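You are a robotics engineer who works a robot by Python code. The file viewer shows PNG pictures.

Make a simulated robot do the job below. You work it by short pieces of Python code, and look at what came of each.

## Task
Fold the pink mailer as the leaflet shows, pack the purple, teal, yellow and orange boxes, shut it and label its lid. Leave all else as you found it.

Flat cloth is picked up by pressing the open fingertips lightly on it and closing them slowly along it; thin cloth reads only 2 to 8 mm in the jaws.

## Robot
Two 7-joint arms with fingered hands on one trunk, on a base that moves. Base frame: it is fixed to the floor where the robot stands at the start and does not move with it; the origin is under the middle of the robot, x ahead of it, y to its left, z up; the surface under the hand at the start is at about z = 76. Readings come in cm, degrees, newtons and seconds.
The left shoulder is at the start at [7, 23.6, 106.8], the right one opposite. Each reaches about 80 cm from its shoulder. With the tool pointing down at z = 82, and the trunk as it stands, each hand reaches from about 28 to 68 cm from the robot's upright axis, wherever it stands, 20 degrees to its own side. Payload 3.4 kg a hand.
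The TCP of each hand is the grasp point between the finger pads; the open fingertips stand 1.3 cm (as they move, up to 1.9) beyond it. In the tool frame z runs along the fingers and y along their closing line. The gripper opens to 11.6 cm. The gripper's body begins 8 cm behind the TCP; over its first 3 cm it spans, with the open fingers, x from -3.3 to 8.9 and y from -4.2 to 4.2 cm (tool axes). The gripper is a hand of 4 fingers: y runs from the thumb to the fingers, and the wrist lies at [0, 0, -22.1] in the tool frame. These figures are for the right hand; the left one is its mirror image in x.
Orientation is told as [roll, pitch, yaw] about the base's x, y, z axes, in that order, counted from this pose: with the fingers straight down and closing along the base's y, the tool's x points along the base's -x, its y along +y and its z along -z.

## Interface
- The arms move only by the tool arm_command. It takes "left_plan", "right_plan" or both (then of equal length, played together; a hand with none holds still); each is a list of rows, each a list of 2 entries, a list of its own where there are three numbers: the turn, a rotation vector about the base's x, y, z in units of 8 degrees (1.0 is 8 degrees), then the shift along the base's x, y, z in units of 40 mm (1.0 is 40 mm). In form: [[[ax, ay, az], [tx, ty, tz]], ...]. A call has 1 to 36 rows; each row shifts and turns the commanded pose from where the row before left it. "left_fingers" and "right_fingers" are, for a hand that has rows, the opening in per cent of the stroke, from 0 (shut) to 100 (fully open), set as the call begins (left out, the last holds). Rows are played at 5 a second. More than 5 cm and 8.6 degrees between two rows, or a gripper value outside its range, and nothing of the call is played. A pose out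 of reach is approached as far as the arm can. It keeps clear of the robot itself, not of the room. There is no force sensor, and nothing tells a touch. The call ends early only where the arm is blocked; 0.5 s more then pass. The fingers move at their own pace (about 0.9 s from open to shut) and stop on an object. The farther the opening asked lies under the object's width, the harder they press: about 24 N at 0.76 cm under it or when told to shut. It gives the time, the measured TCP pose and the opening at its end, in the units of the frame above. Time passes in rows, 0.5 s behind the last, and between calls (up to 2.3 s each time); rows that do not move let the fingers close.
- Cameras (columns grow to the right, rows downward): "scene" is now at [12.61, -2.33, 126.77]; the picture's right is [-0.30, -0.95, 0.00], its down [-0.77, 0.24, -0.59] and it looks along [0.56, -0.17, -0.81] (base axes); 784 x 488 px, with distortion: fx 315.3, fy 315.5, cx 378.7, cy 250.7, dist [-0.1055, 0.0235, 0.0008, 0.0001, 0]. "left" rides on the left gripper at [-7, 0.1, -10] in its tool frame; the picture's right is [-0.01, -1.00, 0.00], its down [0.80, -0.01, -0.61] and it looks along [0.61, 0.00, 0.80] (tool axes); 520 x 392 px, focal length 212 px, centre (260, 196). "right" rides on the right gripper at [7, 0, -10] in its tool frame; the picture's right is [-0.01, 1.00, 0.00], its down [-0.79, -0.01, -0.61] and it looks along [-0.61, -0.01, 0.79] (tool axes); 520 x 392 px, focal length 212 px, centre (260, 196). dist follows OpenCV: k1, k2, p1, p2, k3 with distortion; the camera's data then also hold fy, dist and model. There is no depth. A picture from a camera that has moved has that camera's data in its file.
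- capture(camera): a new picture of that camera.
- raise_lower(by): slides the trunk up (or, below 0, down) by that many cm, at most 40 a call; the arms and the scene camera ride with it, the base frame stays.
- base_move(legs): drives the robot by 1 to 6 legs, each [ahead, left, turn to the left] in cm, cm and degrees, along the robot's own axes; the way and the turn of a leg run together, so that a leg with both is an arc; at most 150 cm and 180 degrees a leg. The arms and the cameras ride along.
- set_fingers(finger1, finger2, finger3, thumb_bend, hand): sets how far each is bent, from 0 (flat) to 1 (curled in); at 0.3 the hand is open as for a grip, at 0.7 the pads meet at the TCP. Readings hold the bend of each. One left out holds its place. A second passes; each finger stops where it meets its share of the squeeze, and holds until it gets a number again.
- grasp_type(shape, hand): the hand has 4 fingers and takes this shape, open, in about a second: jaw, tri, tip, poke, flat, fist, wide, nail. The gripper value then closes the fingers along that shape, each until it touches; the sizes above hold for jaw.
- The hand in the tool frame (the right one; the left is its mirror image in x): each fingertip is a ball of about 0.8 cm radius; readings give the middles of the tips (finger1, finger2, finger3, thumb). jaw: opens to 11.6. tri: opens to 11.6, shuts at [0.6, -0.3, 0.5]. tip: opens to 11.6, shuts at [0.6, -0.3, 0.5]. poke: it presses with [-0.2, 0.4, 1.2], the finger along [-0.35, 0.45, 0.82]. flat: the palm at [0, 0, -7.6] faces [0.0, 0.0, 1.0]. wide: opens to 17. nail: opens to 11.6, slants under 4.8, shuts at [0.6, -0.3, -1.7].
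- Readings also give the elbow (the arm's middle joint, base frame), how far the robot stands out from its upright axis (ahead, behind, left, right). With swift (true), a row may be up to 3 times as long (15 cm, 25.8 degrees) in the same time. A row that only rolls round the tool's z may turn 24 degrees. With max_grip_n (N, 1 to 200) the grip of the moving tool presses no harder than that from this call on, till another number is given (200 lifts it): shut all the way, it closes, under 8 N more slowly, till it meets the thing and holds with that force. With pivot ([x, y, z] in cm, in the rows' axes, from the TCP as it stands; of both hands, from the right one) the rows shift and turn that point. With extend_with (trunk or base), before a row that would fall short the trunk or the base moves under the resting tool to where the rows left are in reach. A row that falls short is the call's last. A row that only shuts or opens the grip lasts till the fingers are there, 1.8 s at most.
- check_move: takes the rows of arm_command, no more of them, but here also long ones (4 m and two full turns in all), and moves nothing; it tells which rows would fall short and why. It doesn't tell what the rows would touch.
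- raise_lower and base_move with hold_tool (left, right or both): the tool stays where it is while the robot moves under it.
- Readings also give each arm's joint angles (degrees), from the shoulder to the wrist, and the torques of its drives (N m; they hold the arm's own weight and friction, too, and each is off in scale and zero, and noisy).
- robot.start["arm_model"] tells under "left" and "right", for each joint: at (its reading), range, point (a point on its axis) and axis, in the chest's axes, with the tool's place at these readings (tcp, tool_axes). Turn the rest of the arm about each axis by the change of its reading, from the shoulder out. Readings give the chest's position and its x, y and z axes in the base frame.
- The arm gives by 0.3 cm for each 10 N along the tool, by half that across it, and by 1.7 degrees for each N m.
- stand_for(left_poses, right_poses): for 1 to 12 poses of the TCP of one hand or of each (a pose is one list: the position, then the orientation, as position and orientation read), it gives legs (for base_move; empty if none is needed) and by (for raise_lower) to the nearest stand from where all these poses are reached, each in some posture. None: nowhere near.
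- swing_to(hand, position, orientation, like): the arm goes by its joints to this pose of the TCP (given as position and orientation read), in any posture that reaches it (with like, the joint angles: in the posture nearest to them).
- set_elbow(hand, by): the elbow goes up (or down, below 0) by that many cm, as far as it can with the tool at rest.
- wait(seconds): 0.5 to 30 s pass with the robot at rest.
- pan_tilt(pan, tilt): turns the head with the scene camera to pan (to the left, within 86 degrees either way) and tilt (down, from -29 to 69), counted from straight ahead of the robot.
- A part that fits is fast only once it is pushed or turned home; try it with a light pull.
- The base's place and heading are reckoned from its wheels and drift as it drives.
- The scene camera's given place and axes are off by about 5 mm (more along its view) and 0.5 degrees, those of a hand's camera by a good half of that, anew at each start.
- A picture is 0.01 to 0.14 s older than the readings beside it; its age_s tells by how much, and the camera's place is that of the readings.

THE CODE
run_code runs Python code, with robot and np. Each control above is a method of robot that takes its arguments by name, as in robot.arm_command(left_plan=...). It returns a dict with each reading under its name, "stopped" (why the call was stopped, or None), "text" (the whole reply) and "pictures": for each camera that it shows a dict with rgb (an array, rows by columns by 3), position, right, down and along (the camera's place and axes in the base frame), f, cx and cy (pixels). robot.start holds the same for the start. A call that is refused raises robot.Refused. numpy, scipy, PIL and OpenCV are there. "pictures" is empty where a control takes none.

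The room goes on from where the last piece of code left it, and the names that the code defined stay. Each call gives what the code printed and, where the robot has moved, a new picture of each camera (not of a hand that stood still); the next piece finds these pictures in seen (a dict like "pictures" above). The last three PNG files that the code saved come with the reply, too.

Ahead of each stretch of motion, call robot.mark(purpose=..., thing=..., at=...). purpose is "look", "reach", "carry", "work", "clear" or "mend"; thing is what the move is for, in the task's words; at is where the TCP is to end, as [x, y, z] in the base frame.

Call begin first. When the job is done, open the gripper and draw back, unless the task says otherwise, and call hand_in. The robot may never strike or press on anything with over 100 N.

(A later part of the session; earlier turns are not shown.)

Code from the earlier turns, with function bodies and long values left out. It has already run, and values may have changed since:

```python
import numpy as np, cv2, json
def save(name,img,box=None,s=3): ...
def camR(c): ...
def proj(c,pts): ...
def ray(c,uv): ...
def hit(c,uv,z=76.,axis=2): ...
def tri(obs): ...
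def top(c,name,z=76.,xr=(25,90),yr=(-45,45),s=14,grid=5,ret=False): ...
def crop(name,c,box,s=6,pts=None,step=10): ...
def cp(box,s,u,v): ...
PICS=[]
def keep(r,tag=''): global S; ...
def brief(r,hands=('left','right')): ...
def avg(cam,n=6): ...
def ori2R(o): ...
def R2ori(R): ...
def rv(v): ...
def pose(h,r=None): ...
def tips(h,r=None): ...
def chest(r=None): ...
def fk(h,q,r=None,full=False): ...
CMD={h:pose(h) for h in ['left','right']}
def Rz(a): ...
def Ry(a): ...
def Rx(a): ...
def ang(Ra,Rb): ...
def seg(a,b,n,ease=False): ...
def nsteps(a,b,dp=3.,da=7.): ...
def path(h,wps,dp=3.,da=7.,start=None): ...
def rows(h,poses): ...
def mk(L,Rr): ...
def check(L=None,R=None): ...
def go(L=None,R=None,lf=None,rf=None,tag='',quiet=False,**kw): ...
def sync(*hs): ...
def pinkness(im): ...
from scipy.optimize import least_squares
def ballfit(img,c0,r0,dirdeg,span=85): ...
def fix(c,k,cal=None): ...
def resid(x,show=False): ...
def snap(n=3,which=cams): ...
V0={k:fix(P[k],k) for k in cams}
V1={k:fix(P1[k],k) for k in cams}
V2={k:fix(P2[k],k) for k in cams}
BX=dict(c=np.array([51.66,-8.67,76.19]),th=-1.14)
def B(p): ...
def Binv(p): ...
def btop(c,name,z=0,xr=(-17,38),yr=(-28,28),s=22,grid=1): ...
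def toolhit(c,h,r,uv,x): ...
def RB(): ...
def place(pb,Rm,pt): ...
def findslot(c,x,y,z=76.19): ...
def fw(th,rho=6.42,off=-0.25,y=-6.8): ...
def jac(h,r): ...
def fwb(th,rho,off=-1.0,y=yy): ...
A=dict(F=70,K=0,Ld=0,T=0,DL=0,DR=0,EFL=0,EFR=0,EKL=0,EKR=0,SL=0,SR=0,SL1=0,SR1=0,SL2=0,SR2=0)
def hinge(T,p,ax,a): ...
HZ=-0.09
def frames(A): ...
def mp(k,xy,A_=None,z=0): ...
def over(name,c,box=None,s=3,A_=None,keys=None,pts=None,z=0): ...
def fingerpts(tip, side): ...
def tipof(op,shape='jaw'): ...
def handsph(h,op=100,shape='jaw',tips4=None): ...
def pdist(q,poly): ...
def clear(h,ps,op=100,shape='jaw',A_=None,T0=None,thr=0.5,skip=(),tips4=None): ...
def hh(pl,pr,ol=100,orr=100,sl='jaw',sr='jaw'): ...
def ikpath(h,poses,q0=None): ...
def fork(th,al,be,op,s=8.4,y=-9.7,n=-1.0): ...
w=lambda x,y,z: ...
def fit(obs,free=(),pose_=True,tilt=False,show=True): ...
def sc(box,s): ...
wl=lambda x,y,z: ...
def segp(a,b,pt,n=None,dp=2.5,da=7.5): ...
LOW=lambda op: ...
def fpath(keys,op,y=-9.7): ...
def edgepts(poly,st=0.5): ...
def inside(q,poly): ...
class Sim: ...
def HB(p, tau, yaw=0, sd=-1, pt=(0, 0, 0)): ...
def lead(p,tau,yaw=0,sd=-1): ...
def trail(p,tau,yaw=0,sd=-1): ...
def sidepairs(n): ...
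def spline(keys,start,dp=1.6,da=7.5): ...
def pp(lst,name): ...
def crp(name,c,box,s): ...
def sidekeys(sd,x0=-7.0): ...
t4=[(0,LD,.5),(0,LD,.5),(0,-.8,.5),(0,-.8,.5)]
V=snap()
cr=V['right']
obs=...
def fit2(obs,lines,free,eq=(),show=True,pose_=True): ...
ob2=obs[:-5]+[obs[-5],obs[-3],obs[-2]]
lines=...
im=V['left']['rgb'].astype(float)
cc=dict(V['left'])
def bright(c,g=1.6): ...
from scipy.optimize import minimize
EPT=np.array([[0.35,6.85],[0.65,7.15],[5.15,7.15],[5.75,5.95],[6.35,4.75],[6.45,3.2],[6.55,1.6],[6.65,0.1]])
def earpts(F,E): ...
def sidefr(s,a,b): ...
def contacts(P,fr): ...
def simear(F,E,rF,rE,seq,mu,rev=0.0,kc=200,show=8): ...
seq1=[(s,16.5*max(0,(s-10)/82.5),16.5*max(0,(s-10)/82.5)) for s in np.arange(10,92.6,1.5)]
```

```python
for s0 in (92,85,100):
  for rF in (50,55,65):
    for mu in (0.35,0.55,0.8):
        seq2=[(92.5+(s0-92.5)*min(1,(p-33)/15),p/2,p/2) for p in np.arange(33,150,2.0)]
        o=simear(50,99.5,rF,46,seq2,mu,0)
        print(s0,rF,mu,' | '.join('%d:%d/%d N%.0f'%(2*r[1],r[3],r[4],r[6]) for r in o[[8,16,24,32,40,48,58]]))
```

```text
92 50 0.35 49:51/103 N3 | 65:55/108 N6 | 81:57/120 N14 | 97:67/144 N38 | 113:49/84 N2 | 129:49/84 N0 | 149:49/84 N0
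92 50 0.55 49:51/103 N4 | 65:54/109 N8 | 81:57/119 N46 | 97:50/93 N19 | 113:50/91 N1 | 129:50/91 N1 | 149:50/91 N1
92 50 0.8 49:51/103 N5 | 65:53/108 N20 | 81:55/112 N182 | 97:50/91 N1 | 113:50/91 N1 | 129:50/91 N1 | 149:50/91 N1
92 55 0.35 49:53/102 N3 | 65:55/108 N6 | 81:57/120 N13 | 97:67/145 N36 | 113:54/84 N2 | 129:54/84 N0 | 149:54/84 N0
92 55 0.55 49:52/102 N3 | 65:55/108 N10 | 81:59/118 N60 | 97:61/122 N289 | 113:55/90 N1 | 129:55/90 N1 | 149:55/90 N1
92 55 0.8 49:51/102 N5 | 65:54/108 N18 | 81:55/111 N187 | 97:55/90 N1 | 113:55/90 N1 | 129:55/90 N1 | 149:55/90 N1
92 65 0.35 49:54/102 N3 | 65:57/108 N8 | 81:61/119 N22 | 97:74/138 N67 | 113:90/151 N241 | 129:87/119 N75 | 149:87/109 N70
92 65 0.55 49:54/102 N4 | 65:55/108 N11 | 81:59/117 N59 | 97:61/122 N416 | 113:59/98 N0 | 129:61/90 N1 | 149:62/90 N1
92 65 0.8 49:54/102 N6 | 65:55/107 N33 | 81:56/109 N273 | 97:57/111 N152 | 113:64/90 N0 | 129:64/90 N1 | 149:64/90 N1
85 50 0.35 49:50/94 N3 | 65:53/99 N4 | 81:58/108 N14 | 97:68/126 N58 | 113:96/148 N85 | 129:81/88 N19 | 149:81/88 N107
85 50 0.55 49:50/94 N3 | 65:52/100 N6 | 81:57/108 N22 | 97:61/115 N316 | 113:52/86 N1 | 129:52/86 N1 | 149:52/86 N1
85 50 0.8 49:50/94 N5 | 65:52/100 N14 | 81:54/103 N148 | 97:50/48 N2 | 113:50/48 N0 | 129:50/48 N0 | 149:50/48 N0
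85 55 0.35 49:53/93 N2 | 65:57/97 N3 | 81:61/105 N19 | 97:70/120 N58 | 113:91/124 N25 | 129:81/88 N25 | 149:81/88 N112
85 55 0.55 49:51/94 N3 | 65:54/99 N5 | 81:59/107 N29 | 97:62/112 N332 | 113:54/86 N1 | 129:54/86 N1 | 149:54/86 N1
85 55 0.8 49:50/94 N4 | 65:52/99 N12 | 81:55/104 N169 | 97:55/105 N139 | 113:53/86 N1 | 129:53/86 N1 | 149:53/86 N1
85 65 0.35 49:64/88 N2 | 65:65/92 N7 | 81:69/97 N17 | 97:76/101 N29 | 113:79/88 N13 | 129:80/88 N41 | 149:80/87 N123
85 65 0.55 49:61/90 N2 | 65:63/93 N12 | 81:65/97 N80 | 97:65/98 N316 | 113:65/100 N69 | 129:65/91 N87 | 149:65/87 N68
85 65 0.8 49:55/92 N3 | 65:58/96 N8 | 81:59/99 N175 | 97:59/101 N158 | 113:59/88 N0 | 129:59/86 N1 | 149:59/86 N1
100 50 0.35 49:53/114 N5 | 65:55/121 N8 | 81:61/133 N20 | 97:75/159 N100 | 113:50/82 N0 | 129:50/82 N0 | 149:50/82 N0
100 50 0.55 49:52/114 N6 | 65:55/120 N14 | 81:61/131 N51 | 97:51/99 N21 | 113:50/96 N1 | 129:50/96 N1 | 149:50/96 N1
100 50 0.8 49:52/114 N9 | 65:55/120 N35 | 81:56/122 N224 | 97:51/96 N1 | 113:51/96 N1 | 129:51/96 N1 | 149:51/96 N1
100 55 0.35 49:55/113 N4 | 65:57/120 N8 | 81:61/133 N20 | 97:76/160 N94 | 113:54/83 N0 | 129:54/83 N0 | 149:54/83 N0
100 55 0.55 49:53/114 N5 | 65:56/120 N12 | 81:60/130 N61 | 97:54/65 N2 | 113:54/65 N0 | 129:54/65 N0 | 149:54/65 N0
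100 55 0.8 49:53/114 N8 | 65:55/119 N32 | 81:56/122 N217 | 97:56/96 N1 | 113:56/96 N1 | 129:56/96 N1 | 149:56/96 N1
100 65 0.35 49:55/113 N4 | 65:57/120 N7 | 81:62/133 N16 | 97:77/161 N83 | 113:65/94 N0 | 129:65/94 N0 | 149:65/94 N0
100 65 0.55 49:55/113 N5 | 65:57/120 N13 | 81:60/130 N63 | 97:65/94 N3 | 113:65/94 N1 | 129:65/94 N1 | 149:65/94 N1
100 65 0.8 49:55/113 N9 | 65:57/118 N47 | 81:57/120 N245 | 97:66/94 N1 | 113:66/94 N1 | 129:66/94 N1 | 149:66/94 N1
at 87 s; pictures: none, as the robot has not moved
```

```python
def simgen(x0,names,rest,ks,drive,mu,kc=200,nw=1):
    st=dict(x0); N=np.zeros(len(EPT)); out=[]
    def con(s): return contacts(earpts(s['F'],s['E']),sidefr(s['S'],s['P']/2,s['P']/2))
    _,l0=con(st); rest=dict(rest)
    for dr in drive:
        st.update(dr)
        for it in range(4):
            def en(x,st=st):
                s=dict(st); s.update(zip(names,x)); d,l=con(s); pe=np.maximum(-d,0)
                return sum(ks[k]*(s[k]-rest[k])**2 for k in ks)*np.pi/360+kc/2*(pe**2).sum()+mu*(N*np.sqrt(((l-l0)**2).sum(1)+1e-5)*(d<0.3)).sum()
            xs=np.array([st[k] for k in names],float)
            x=minimize(en,xs,method='Nelder-Mead',options=dict(xatol=.01,fatol=1e-6,initial_simplex=np.r_[[xs],xs+0.5*np.eye(len(xs))])).x
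            s=dict(st); s.update(zip(names,x)); d,l=con(s); N=0.5*N+0.5*kc*np.maximum(-d,0)
        st=s; l0=l
        for k in ('F','E','S'): rest[k]=max(rest[k],0.6*(st[k]-24))
        out.append((st['F'],st['E'],st['S'],st['P'],N.sum()))
    return np.array(out),st,rest
ks=dict(F=.8,E=.22,S=.27,P=.127)   # per ear: half the side's stiffness
def sh(o,idx): return ' | '.join('F%d E%d S%d P%d N%.1f'%tuple(r) for r in o[idx])
for mu in (0.4,0.6):
  for rS,rE in ((41,47),(50,57),(58,65),(64,72)):
    rest=dict(F=55,E=rE,S=rS,P=0)
    o,st,rs=simgen(dict(F=55,E=rE+8,S=rS,P=0),['E','S'],rest,ks,[dict(F=f) for f in np.arange(55,90.1,1.)],mu)
    print(mu,rS,rE,sh(o,[5,15,25,30,35]))
    o2,st,rs=simgen(st,['E'],rs,ks,[dict(S=s) for s in np.linspace(st['S'],90,30)],mu)
    print('      raise',sh(o2,[2,5,10,20,29]),'max',o2[:,4].max().round(1))
# over-fold by pushing the outer wall
for mu in (0.4,0.6):
    o,st,rs=simgen(dict(F=50,E=92,S=92,P=5),['F','E','P'],dict(F=55,E=47,S=41,P=5),ks,[dict(S=s) for s in np.arange(92,131,1.5)],mu)
    print('over',mu,sh(o,[5,12,19,25]),{k:round(v) for k,v in rs.items()})
for h in ('left','right'): print(h,[j['range'] for j in robot.start['arm_model'][h]['joints']] if 'joints' in robot.start['arm_model'][h] else robot.start['arm_model'][h].keys())
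```

```text
0.4 41 47 F60 E51 S34 P0 N0.3 | F70 E52 S26 P0 N0.9 | F80 E49 S14 P0 N1.7 | F85 E48 S8 P0 N2.0 | F90 E47 S2 P0 N2.4
      raise F90 E47 S8 P0 N130.6 | F90 E46 S17 P0 N9.0 | F90 E46 S32 P0 N0.0 | F90 E68 S62 P0 N1.1 | F90 E83 S90 P0 N336.5 max 336.5
0.4 50 57 F60 E61 S45 P0 N0.3 | F70 E66 S41 P0 N0.7 | F80 E72 S34 P0 N1.8 | F85 E81 S40 P0 N2.3 | F90 E87 S48 P0 N2.1
      raise F90 E87 S51 P0 N1.5 | F90 E87 S55 P0 N1.3 | F90 E88 S62 P0 N1.1 | F90 E88 S77 P0 N1.0 | F90 E89 S90 P0 N1.0 max 1.6
0.4 58 65 F60 E69 S55 P0 N0.2 | F70 E73 S52 P0 N0.5 | F80 E80 S52 P0 N0.9 | F85 E84 S54 P0 N1.1 | F90 E88 S57 P0 N1.2
      raise F90 E88 S59 P0 N0.8 | F90 E88 S62 P0 N0.8 | F90 E88 S68 P0 N0.8 | F90 E89 S79 P0 N0.8 | F90 E89 S90 P0 N0.8 max 0.9
0.4 64 72 F60 E74 S62 P0 N0.1 | F70 E77 S61 P0 N0.3 | F80 E82 S61 P0 N0.5 | F85 E85 S61 P0 N0.6 | F90 E88 S63 P0 N0.7
      raise F90 E88 S65 P0 N0.6 | F90 E88 S67 P0 N0.6 | F90 E88 S72 P0 N0.5 | F90 E89 S81 P0 N0.5 | F90 E89 S90 P0 N0.6 max 0.6
0.6 41 47 F60 E50 S33 P0 N0.4 | F70 E48 S23 P0 N1.0 | F80 E44 S12 P0 N1.6 | F85 E43 S7 P0 N1.9 | F90 E43 S2 P0 N2.2
      raise F90 E47 S8 P0 N128.8 | F90 E46 S17 P0 N9.1 | F90 E46 S32 P0 N0.0 | F90 E67 S62 P0 N1.3 | F90 E83 S90 P0 N336.5 max 336.5
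0.6 50 57 F60 E61 S44 P0 N0.3 | F70 E63 S38 P0 N0.9 | F80 E59 S19 P0 N2.3 | F85 E57 S11 P0 N3.0 | F90 E56 S2 P0 N3.6
      raise F90 E56 S8 P0 N96.9 | F90 E56 S17 P0 N148.3 | F90 E57 S32 P0 N0.0 | F90 E68 S62 P0 N0.7 | F90 E83 S90 P0 N336.6 max 336.6
0.6 58 65 F60 E68 S54 P0 N0.2 | F70 E72 S51 P0 N0.5 | F80 E79 S50 P0 N1.1 | F85 E84 S53 P0 N1.4 | F90 E87 S56 P0 N1.4
      raise F90 E88 S59 P0 N0.9 | F90 E88 S62 P0 N0.8 | F90 E88 S68 P0 N0.7 | F90 E89 S79 P0 N0.7 | F90 E89 S90 P0 N0.7 max 0.9
0.6 64 72 F60 E74 S62 P0 N0.1 | F70 E77 S60 P0 N0.3 | F80 E82 S60 P0 N0.6 | F85 E85 S61 P0 N0.7 | F90 E88 S63 P0 N0.8
      raise F90 E88 S65 P0 N0.6 | F90 E88 S67 P0 N0.5 | F90 E88 S72 P0 N0.5 | F90 E89 S81 P0 N0.6 | F90 E89 S90 P0 N0.5 max 0.6
over 0.4 F50 E101 S99 P-10 N1.9 | F53 E115 S110 P-14 N2.2 | F58 E129 S120 P-21 N2.9 | F64 E140 S129 P-37 N4.3 {'F': 55, 'E': 70, 'S': 63, 'P': 5}
over 0.6 F50 E100 S99 P-10 N1.8 | F53 E115 S110 P-14 N2.2 | F58 E129 S120 P-20 N2.8 | F64 E141 S129 P-35 N4.0 {'F': 55, 'E': 70, 'S': 63, 'P': 5}
left dict_keys(['at', 'range', 'point', 'axis', 'slides', 'tcp', 'tool_axes'])
right dict_keys(['at', 'range', 'point', 'axis', 'slides', 'tcp', 'tool_axes'])
at 87 s; pictures: none, as the robot has not moved
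```

```python
def wallpt(S,r,off=0.9):
    t=np.array([-np.cos(np.radians(S)),np.sin(np.radians(S))]); n=np.array([-t[1],t[0]])
    q=np.array([-11.78,-0.09])+r*t+off*n; return q
xc=-0.6
ky=[lead((-6.0,-10.9,10.3),57,-4),trail((-3.3,-13.3,5.9),66,-3),trail((xc,-12.7,6.0),75,0)]
ky+=[trail((xc,*wallpt(S,6.0)),t) for S,t in ((100,70),(109,65),(118,59),(126,54))]
back=[trail((xc,*wallpt(S,6.0)),t) for S,t in ((108,60),(88,66),(70,70))]+[trail((-1.2,-19.3,7.0),68),trail((-2.5,-21,10.5),60,-6)]
R1=spline(ky[:3],CMD['right'],2.0,6)+spline(ky[3:],ky[2],1.2)+[ky[-1]]+spline(back,ky[-1],2.6)
print(len(R1)); check(None,R1)
A2=dict(A); A2.update(SR=126,SR1=0,SR2=0,EFR=135,EKR=135,F=60,K=60)
print(clear('left',pose('left'),A_=A2,thr=1.5,skip=('base',))); print(hh(pose('left'),ky[-1],100,62))
print(clear('right',ky[-1],A_=A2,tips4=t4,thr=1.0))
A2.update(SR=60,EFR=70,EKR=70)
for ps in R1[-5:]: print(clear('right',ps,A_=A2,tips4=t4,thr=1.0))
print(robot.start['arm_model']['left']['range'],robot.start['arm_model']['right']['range'])
```

```text
20
every row is in reach
right fingertips at the last pose, as now bent (base frame): [[38.3, -26.2, 91.4], [42.0, -25.3, 91.3], [42.7, -27.8, 86.8], [39.0, -28.8, 86.8]]
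F/f1mid^0.6 F/f1tip^-0.0 F/f2mid^0.2 F/f2tip^-0.4 K/f3tip^1.4 K/thtip^1.0 SR2/block^0.9 table/thtip 0.0
block-f1tip 3.2
SR/f3mid_0.7 SR/f3tip_0.0 SR/thmid_0.7 SR/thtip_0.0 SR1/f3tip_0.5 SR1/thtip_0.5 SR2/f1mid_0.8 SR2/f1tip_0.0 SR2/f2mid_0.8 SR2/f2tip_0.0 SR2/f3tip_1.0 SR2/thtip_1.0
EFR/thmid_0.6 EFR/thtip_-0.1 EKR/f3tip_0.8 SR/f3mid_-0.3 SR/f3tip^-0.7 SR/thmid_-0.3 SR/thtip^-0.7 SR1/f3mid_-0.0 SR1/f3tip^0.1 SR1/thmid_-0.0 SR1/thtip^0.1 SR2/f1prox^-0.8 SR2/f1mid^0.9 SR2/f2prox^-0.8 SR2/f2mid^0.9 SR2/f3mid_0.5 SR2/f3tip^0.7 SR2/thmid_0.5 SR2/thtip^0.7
SR/f3tip_0.9 SR/thtip_0.9 SR1/f3tip_0.6 SR1/thtip_0.6 SR2/f1prox^-0.1 SR2/f1mid^-0.4 SR2/f2prox^0.1 SR2/f2mid^-0.2 SR2/f3tip_0.5 SR2/thtip_0.5
SR2/f1mid^-0.5 SR2/f1tip^0.2 SR2/f2mid^-0.5 SR2/f2tip^0.2
SR2/f1mid^0.5 SR2/f1tip^0.5 SR2/f2mid^0.8 SR2/f2tip^0.7

[[-66.0, 170.0], [-23.0, 147.0], [-147.0, 147.0], [2.0, 144.0], [-164.0, 164.0], [-115.0, 115.0], [-172.0, 172.0]] [[-66.0, 170.0], [-23.0, 147.0], [-147.0, 147.0], [2.0, 144.0], [-164.0, 164.0], [-115.0, 115.0], [-172.0, 172.0]]
at 87 s; pictures: scene
```

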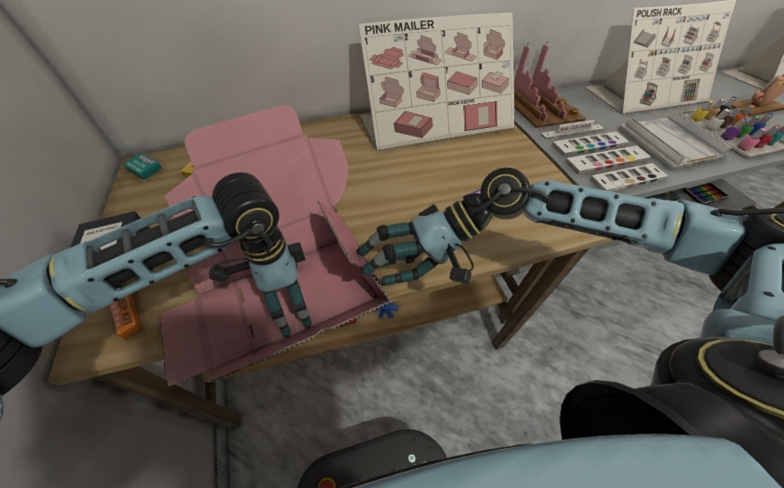

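```python
Rf=spline(ky[:3],CMD['right'],2.0,6)+spline(ky[3:],ky[2],1.2)
robot.mark(purpose='work',thing='right side wall of the pink mailer',at=list(map(float,Rf[-1][0])))
r=go(None,Rf,tag='overR')
print(Binv(tips('right')).round(2)); p,Rm=pose('right'); print(((tips('right')-p)@Rm).round(2))
A.update(SR=124,SR1=0,SR2=0,EFR=135,EKR=135,F=58,K=56)
V=snap()
over('s.png',V['scene'],(140,90,440,400),3.5)
over('r.png',V['right'],None,2)
over('l.png',bright(V['left']),None,2)
```

```text
left p [38.41 -4.08 77.18] ori [-0.2, 0.4, 91.4] err [0.38 0.12 1.09] [-0.4 -0.2  1.1] open 11.55 elb [27.11, 24.54, 100.76] q [75.6, 27.1, -87.2, 101.4, -103.4, 88.2, 75.3]
right p [ 40.81 -16.39  82.54] ori [53.9, -0.1, 9.2] err [ 0.2  -0.35  0.07] [-0.1 -0.1 -0.2] open 3.7 elb [19.62, -52.51, 99.46] q [63.8, 52.3, -76.0, 96.7, -56.0, 59.7, 107.1]
[[-2.35 -6.34  9.56]
 [ 1.48 -6.28  9.72]
 [ 1.51 -9.41  5.46]
 [-2.31 -9.3   5.29]]
[[ 1.89  4.37  0.46]
 [-1.94  4.54  0.43]
 [-1.97 -0.75  0.41]
 [ 1.85 -0.82  0.59]]
at 90 s; pictures: scene, right, s.png, r.png, l.png
```

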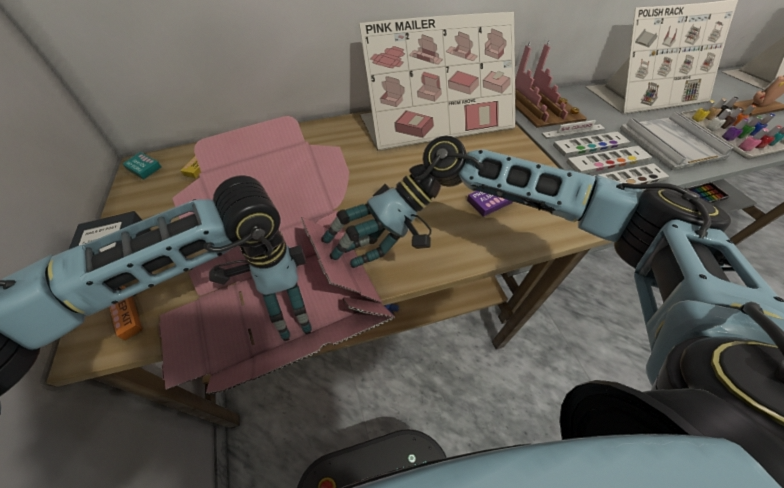

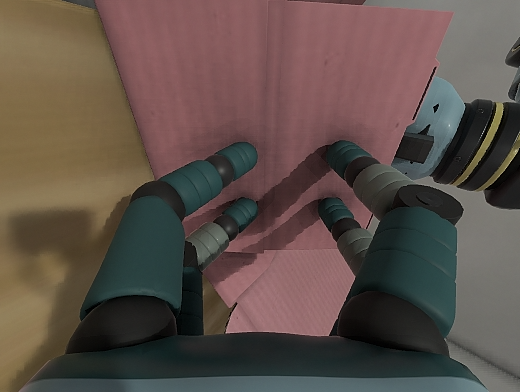

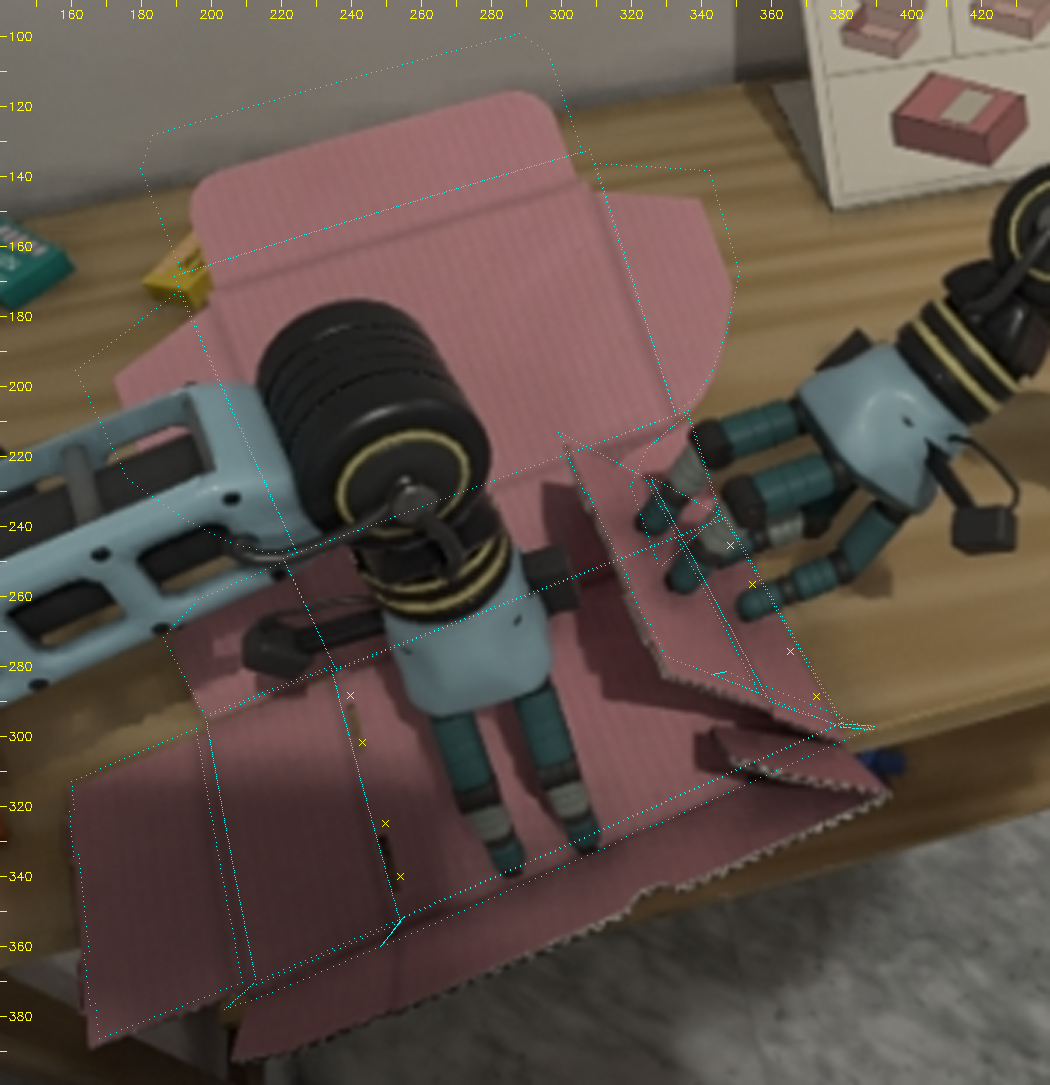

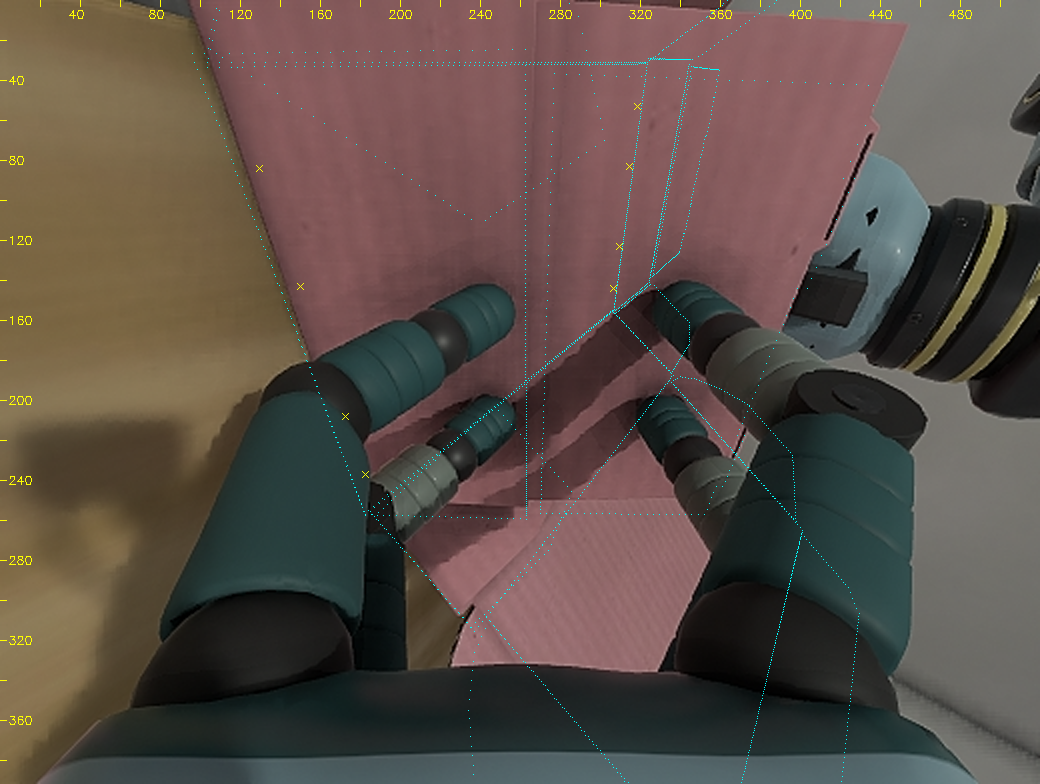

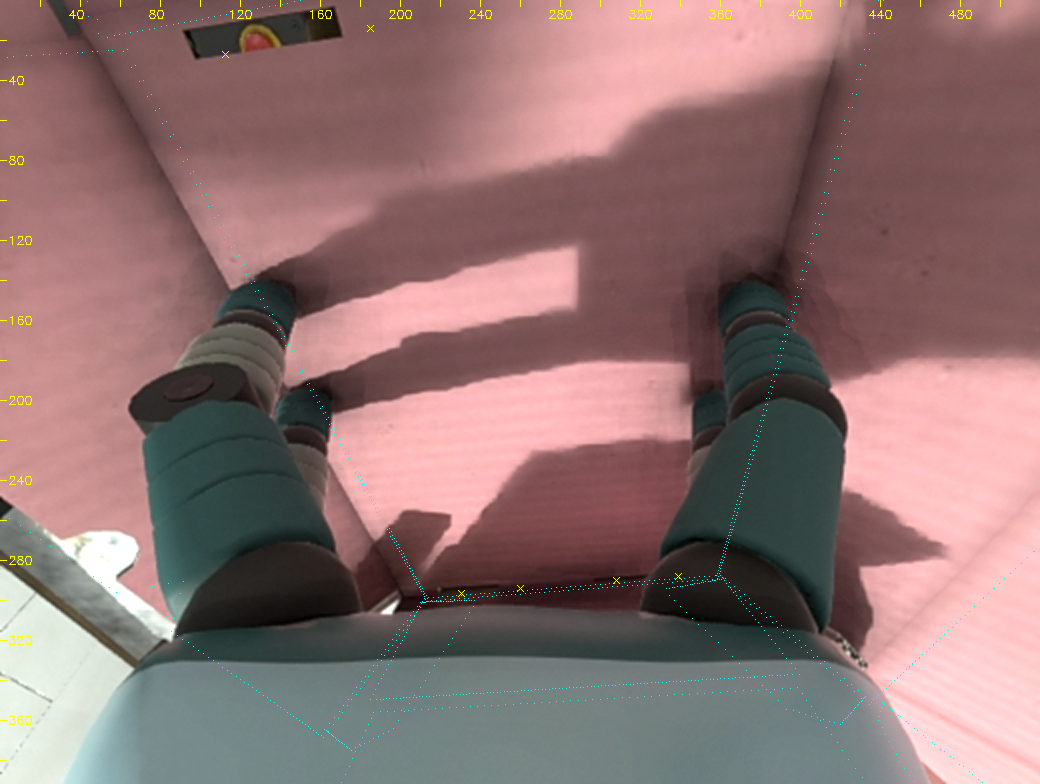

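```python
crp('s.png',V['scene'],(290,185,420,335),8)
crp('s2.png',V['scene'],(140,90,400,400),4)
crp('r.png',bright(V['right'],1.4),(150,200,350,340),5)
```

```text
at 90 s; pictures: s.png, s2.png, r.png
```

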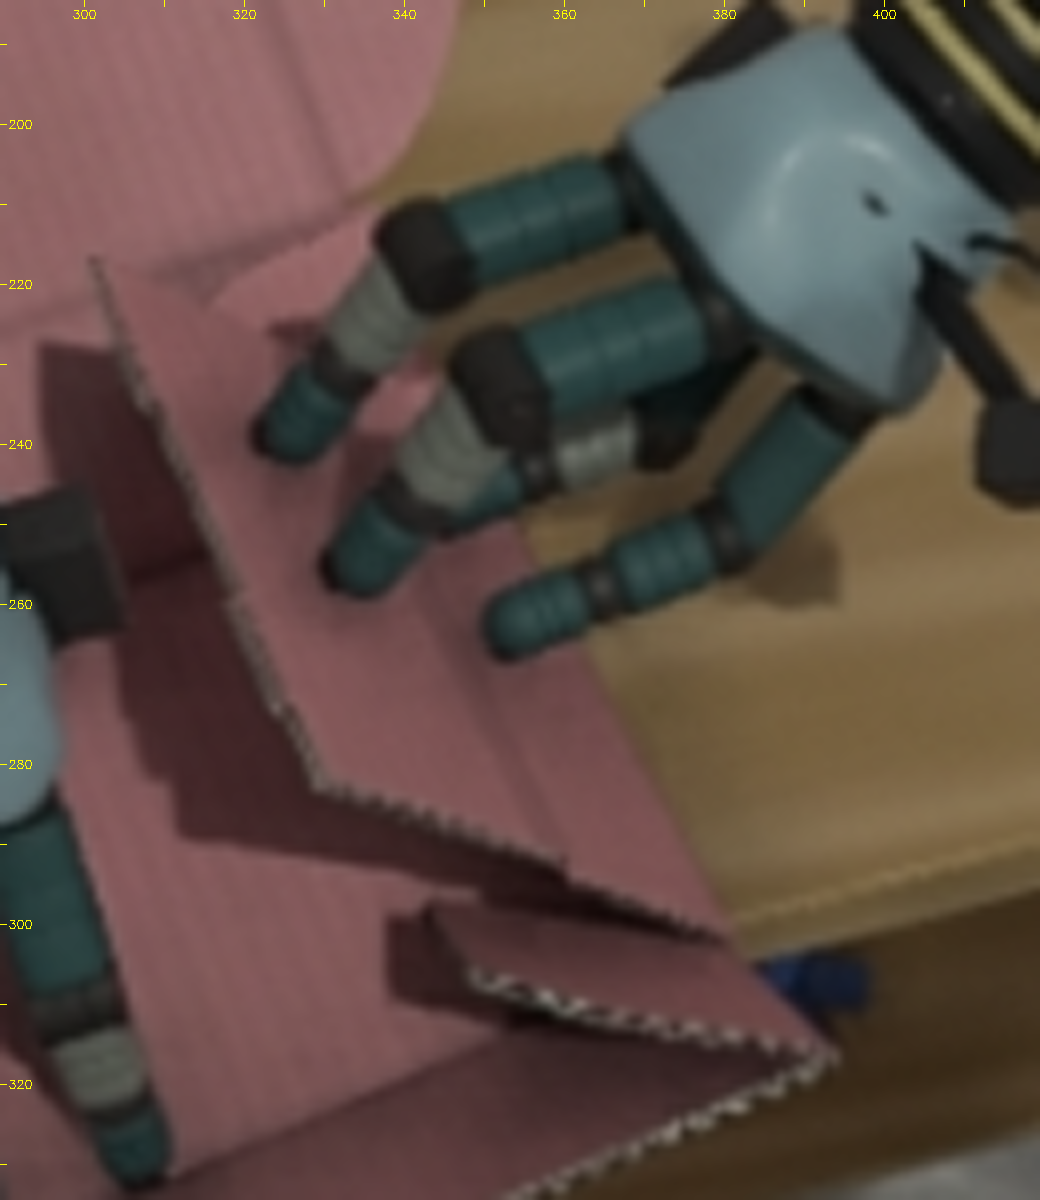

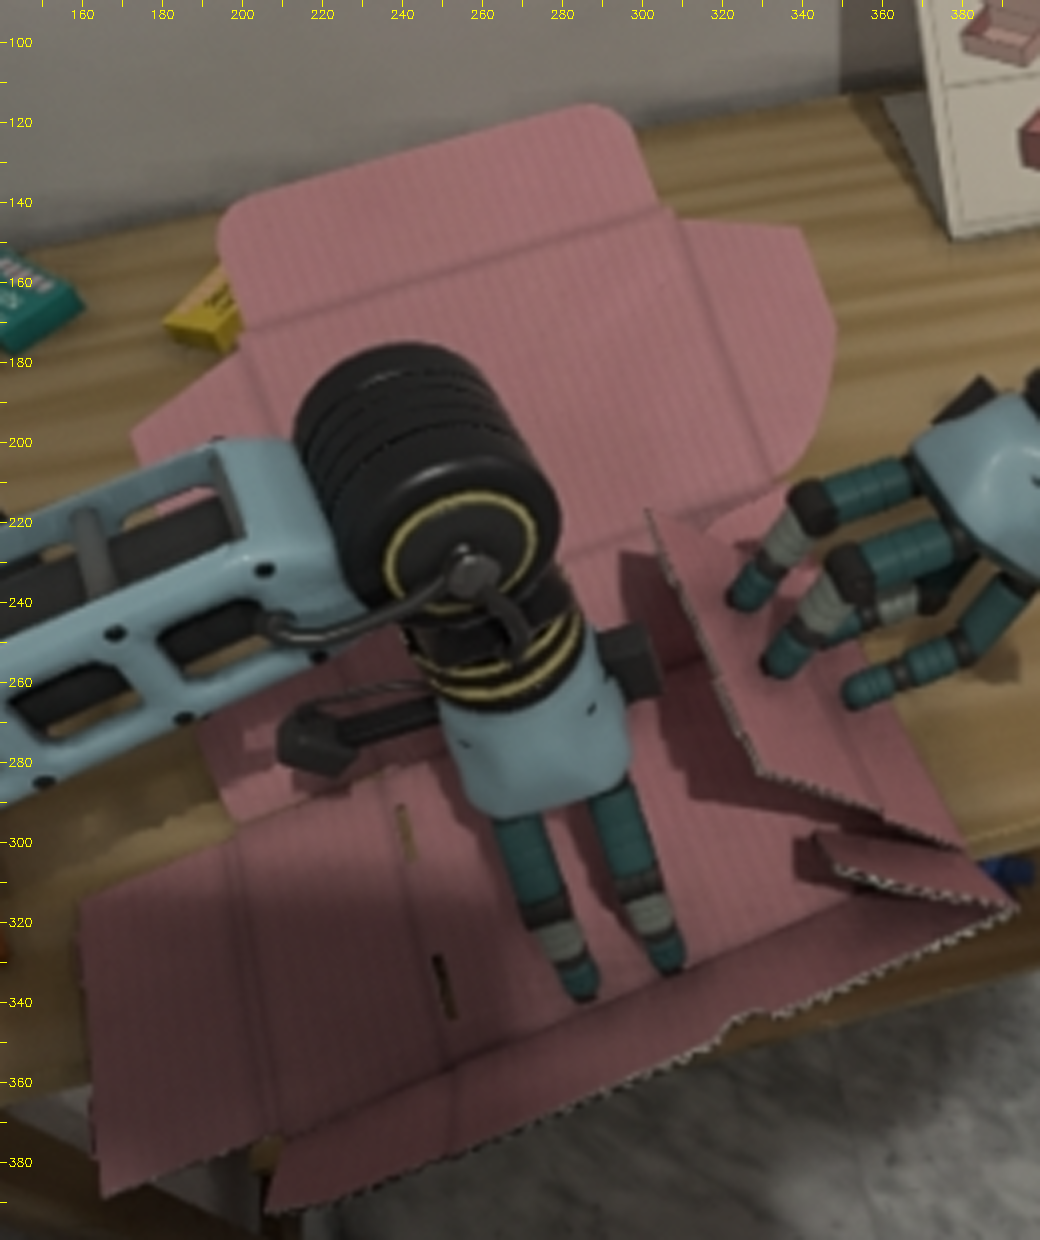

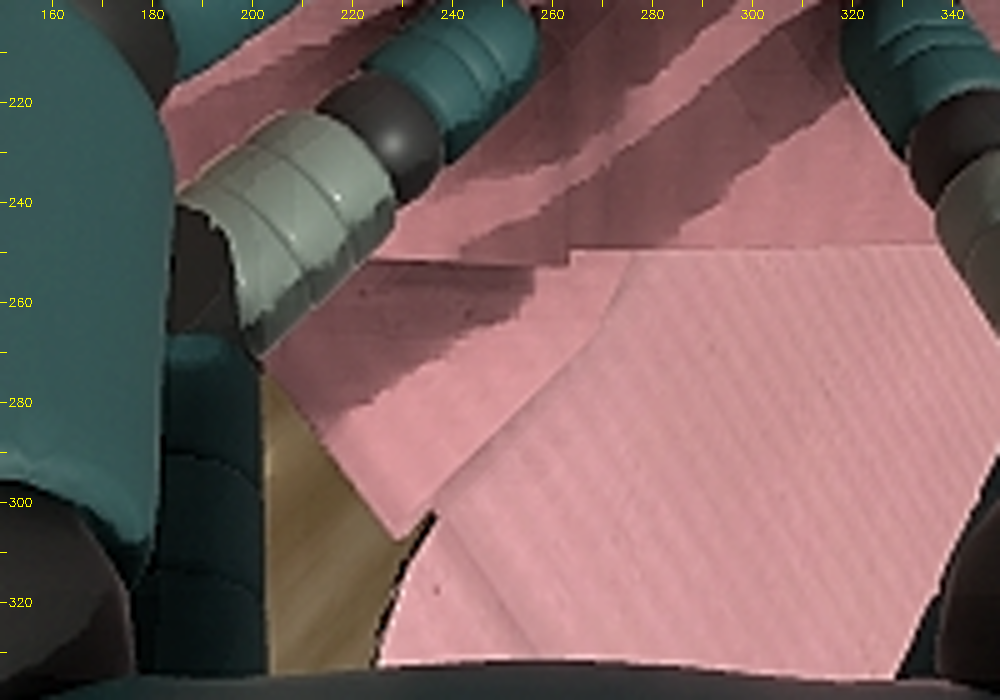

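```python
c=V['scene']; cl=V['left']; cr=V['right']
A.update(F=30,K=38,EFR=150,EKR=150)
obs=[(c,(240.5,298),'base',(4.05,11.2)),(c,(250.5,336),'base',(-4.05,11.2)),(c,(159.5,317),'SL2',(7.15,26.1)),(c,(165.5,388.5),'SL2',(-7.15,26.1)),
(c,(394,316.5),'F',(-14.4,-11.55)),(c,(301,216.5),'SR2',(7.15,-26.1)),(c,(329,283),'SR2',(-7.15,-26.1)),(c,(381,302),'SR',(-7.8,-11.78)),
(c,(339.5,146.5),'DR',(26.7,-16.8)),(c,(172,197),'DL',(26.7,16.8)),(c,(304.5,142),'Ld',(29.45,-10.4)),(c,(201,173),'Ld',(29.45,10.4)),
(c,(343,297),'EFR',(-8.15,-18.55)),(c,(349,307),'EFR',(-12.8,-18.7)),(cr,(229,308),'K',(14.4,-11.55,-.19)),(cr,(263.5,252.5),'SR',(7.8,-18.75,-.19))]
fit2(obs,[(cr,(255,280),'EKR',(14.3,-11.55,-.1),(14,-16.3,-.1))],('F','K','Ld','SR','SR1','SR2','EFR','EKR'),eq=[('SR1','SR2',0.3)])
Aover=dict(A)
back=[trail((xc,*wallpt(S,6.0)),t) for S,t in ((108,60),(88,66),(70,70))]+[trail((-1.2,-19.3,7.0),68),trail((-2.5,-21,10.5),60,-6)]
Rb=spline(back,CMD['right'],2.6)
robot.mark(purpose='clear',thing='right side wall of the pink mailer',at=list(map(float,Rb[-1][0])))
r=go(None,Rb,tag='backR')
A.update(SR=58,SR1=0,SR2=0,EFR=75,EKR=75,F=50,K=50)
V=snap()
over('s.png',V['scene'],(140,90,460,400),3.5)
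over('r.png',V['right'],None,2)
```

```text
pose [38.93 -6.98  8.17] {'F': 38.8, 'K': 45.6, 'Ld': -10.0, 'SR': 124.3, 'SR1': -0.4, 'SR2': -0.4, 'EFR': 146.3, 'EKR': 159.8} res [0.5 0.2 2.9 0.3 0.3 1.  0.4 0.8 0.1 1.2 0.9 0.5 0.5 0.5 0.3 0.1] [-0.]
left p [38.36 -4.08 77.2 ] ori [0.0, 0.2, 91.2] err [0.33 0.12 1.11] [-0.2 -0.   0.9] open 11.5 elb [27.02, 24.45, 100.9] q [75.6, 26.9, -87.3, 101.2, -103.3, 88.5, 75.2]
right p [ 39.45 -28.04  87.73] ori [60.0, 0.1, 14.3] err [-0.    0.11  0.05] [-0.   0.1  0.1] open 3.73 elb [15.37, -56.02, 101.19] q [60.8, 64.7, -66.5, 90.5, -42.1, 80.3, 92.0]
at 93 s; pictures: scene, right, s.png, r.png
```

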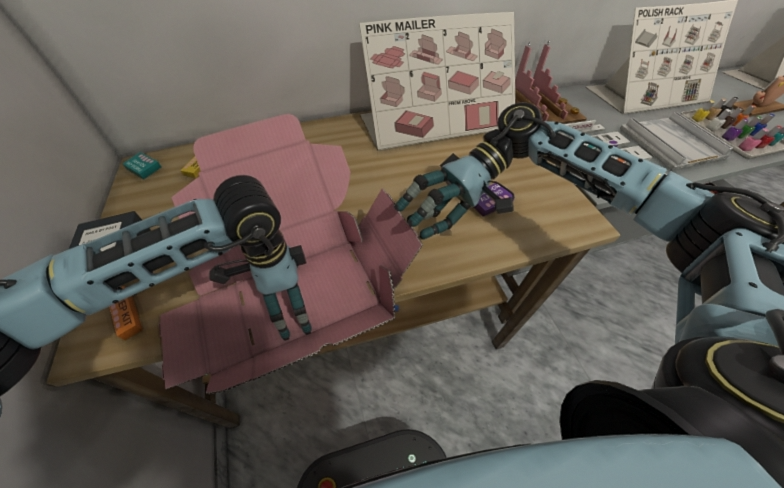

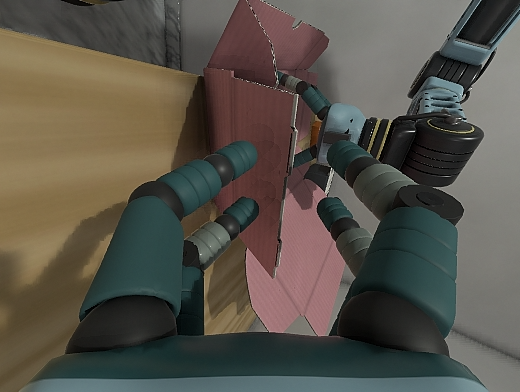

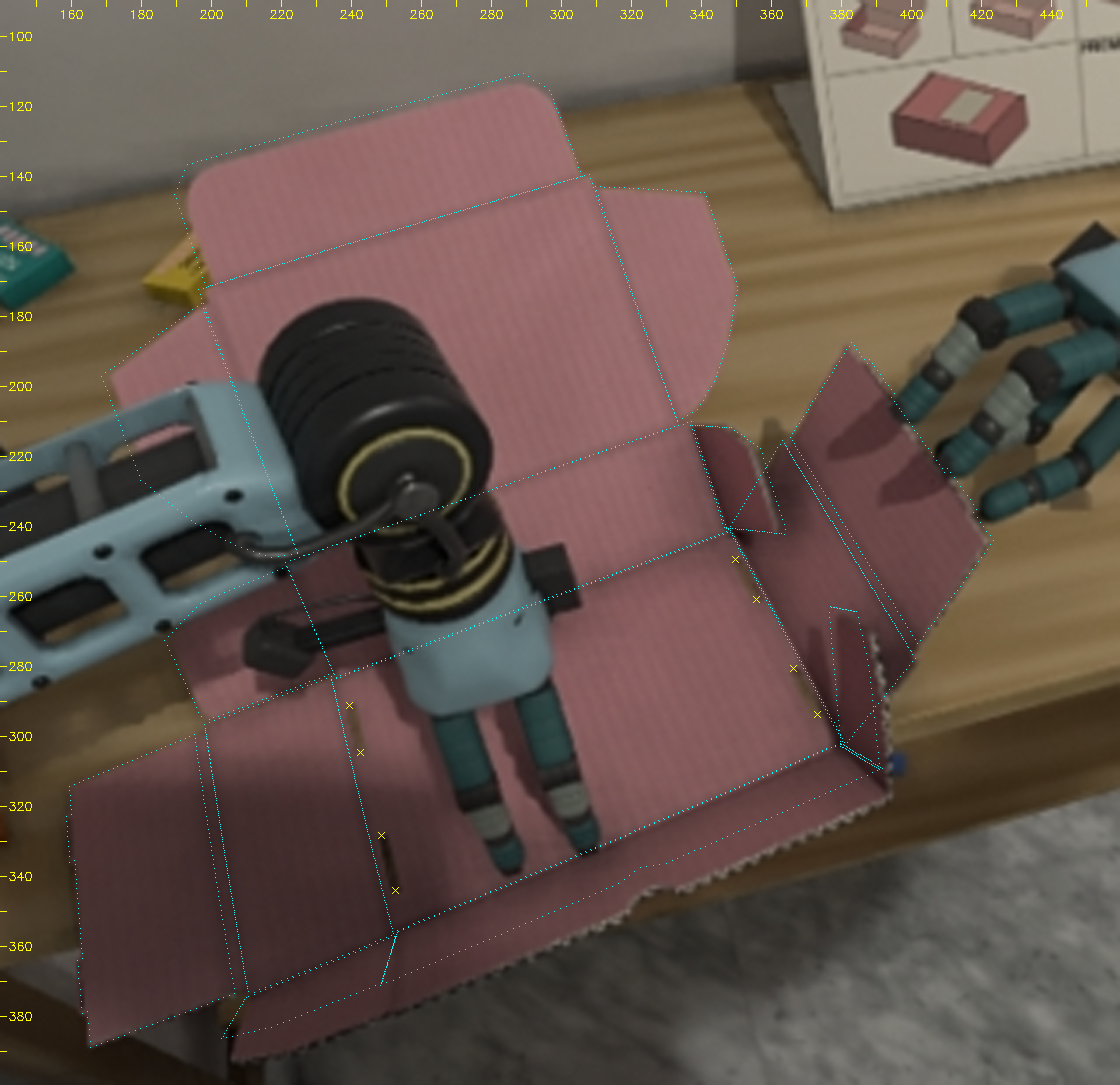

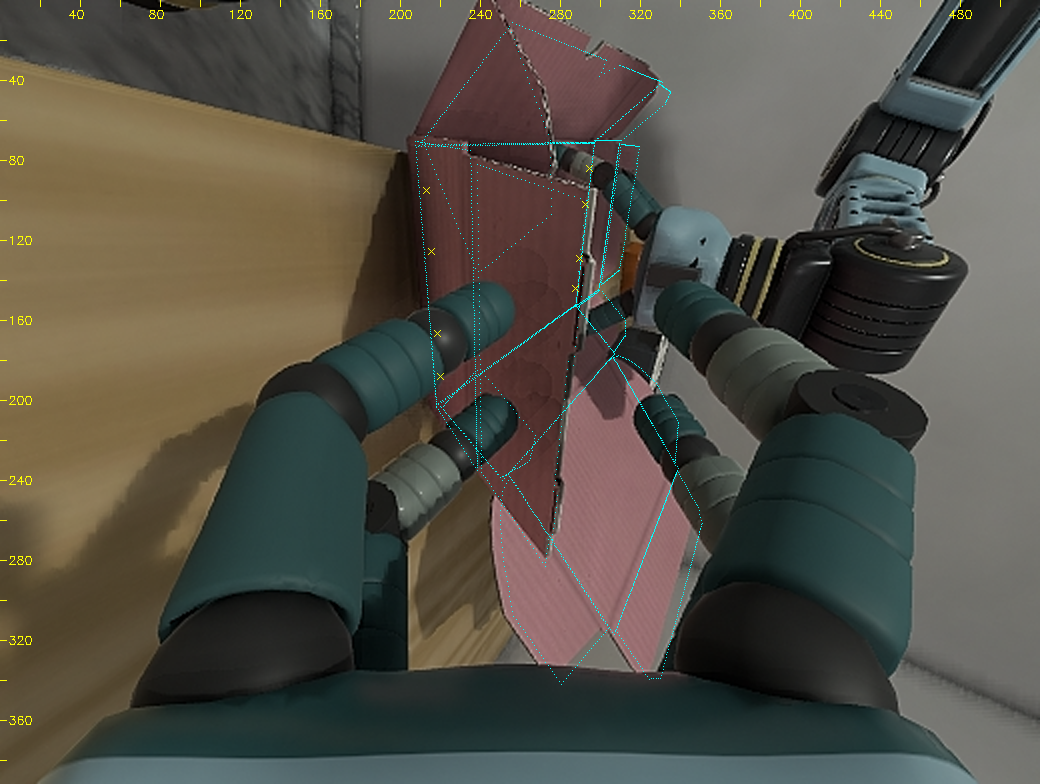

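```python
crp('s.png',V['scene'],(320,175,440,335),7)
print(type(V0),list(V0.keys()),list(V1.keys()),list(V2.keys()),len(PICS))
for i,(s_,v) in enumerate(PICS): print(i,s_['text'].split('clock')[1][:12] if 'clock' in s_['text'] else '',{k:(v[k]['position'].round(0).tolist(),np.round(v[k]['along'],1).tolist()) for k in v if k!='right'})
```

```text
<class 'dict'> ['scene', 'left', 'right'] ['scene', 'left', 'right'] ['scene', 'left', 'right'] 24
0 : 8.5
left_p {'scene': ([13.0, -11.0, 127.0], [0.6, -0.2, -0.8]), 'left': ([61.0, -4.0, 88.0], [-0.6, -0.0, -0.8])}
1 : 10.7
left_ {'scene': ([13.0, -12.0, 127.0], [0.6, -0.2, -0.8]), 'left': ([61.0, -4.0, 88.0], [-0.6, -0.0, -0.8])}
2 : 12.6
left_ {'scene': ([13.0, -11.0, 127.0], [0.6, -0.2, -0.8]), 'left': ([60.0, -4.0, 88.0], [-0.6, -0.0, -0.8])}
3 : 14.5
left_ {'scene': ([13.0, -11.0, 127.0], [0.6, -0.2, -0.8]), 'left': ([61.0, -4.0, 88.0], [-0.6, -0.0, -0.8])}
4 : 17.7
left_ {'scene': ([-2.0, -11.0, 127.0], [0.6, -0.2, -0.8]), 'left': ([46.0, -4.0, 88.0], [-0.6, -0.0, -0.8])}
5 : 22.0
left_ {'scene': ([-2.0, -11.0, 127.0], [0.6, -0.2, -0.8]), 'left': ([40.0, 5.0, 88.0], [0.0, -0.6, -0.8])}
6 : 24.5
left_ {'scene': ([-2.0, -11.0, 127.0], [0.6, -0.2, -0.8]), 'left': ([42.0, 5.0, 88.0], [0.0, -0.6, -0.8])}
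7 : 28.9
left_ {'scene': ([-2.0, -11.0, 127.0], [0.6, -0.2, -0.8]), 'left': ([43.0, 3.0, 88.0], [0.0, -0.6, -0.8])}
8 : 33.1
left_ {'scene': ([-2.0, -11.0, 127.0], [0.6, -0.2, -0.8]), 'left': ([43.0, 3.0, 88.0], [0.0, -0.6, -0.8])}
9 : 34.6
left_ {'scene': ([-2.0, -11.0, 127.0], [0.6, -0.2, -0.8]), 'left': ([43.0, 3.0, 88.0], [0.0, -0.6, -0.8])}
10 : 38.2
left_ {'scene': ([8.0, -11.0, 127.0], [0.6, -0.2, -0.8]), 'left': ([43.0, 3.0, 88.0], [0.0, -0.6, -0.8])}
11 : 42.8
left_ {'scene': ([8.0, -11.0, 127.0], [0.6, -0.2, -0.8]), 'left': ([49.0, 3.0, 88.0], [0.0, -0.6, -0.8])}
12 : 44.7
left_ {'scene': ([8.0, -11.0, 127.0], [0.6, -0.2, -0.8]), 'left': ([49.0, 3.0, 88.0], [0.0, -0.6, -0.8])}
13 : 51.4
left_ {'scene': ([8.0, -11.0, 127.0], [0.6, -0.2, -0.8]), 'left': ([27.0, -6.0, 90.0], [-0.1, -0.6, -0.8])}
14 : 53.5
left_ {'scene': ([8.0, -12.0, 127.0], [0.6, -0.2, -0.8]), 'left': ([26.0, -6.0, 88.0], [-0.1, -0.6, -0.8])}
15 : 57.2
left_ {'scene': ([8.0, -11.0, 127.0], [0.6, -0.2, -0.8]), 'left': ([29.0, -7.0, 86.0], [0.2, -0.6, -0.8])}
16 : 60.6
left_ {'scene': ([8.0, -12.0, 127.0], [0.6, -0.2, -0.8]), 'left': ([29.0, -7.0, 86.0], [0.2, -0.6, -0.8])}
17 : 63.3
left_ {'scene': ([8.0, -12.0, 127.0], [0.6, -0.2, -0.8]), 'left': ([29.0, -7.0, 86.0], [0.2, -0.6, -0.8])}
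18 : 72.6
left_ {'scene': ([8.0, -11.0, 127.0], [0.6, -0.2, -0.8]), 'left': ([38.0, 3.0, 88.0], [0.0, -0.6, -0.8])}
19 : 72.6
left_ {'scene': ([8.0, -11.0, 127.0], [0.6, -0.2, -0.8]), 'left': ([38.0, 3.0, 88.0], [0.0, -0.6, -0.8])}
20 : 79.5
left_ {'scene': ([8.0, -11.0, 127.0], [0.6, -0.2, -0.8]), 'left': ([38.0, 3.0, 88.0], [0.0, -0.6, -0.8])}
21 : 86.6
left_ {'scene': ([8.0, -12.0, 127.0], [0.6, -0.2, -0.8]), 'left': ([39.0, 3.0, 88.0], [0.0, -0.6, -0.8])}
22 : 89.8
left_ {'scene': ([8.0, -12.0, 127.0], [0.6, -0.2, -0.8]), 'left': ([38.0, 3.0, 88.0], [0.0, -0.6, -0.8])}
23 : 93.0
left_ {'scene': ([8.0, -12.0, 127.0], [0.6, -0.2, -0.8]), 'left': ([38.0, 3.0, 87.0], [0.0, -0.6, -0.8])}
at 93 s; pictures: s.png
```

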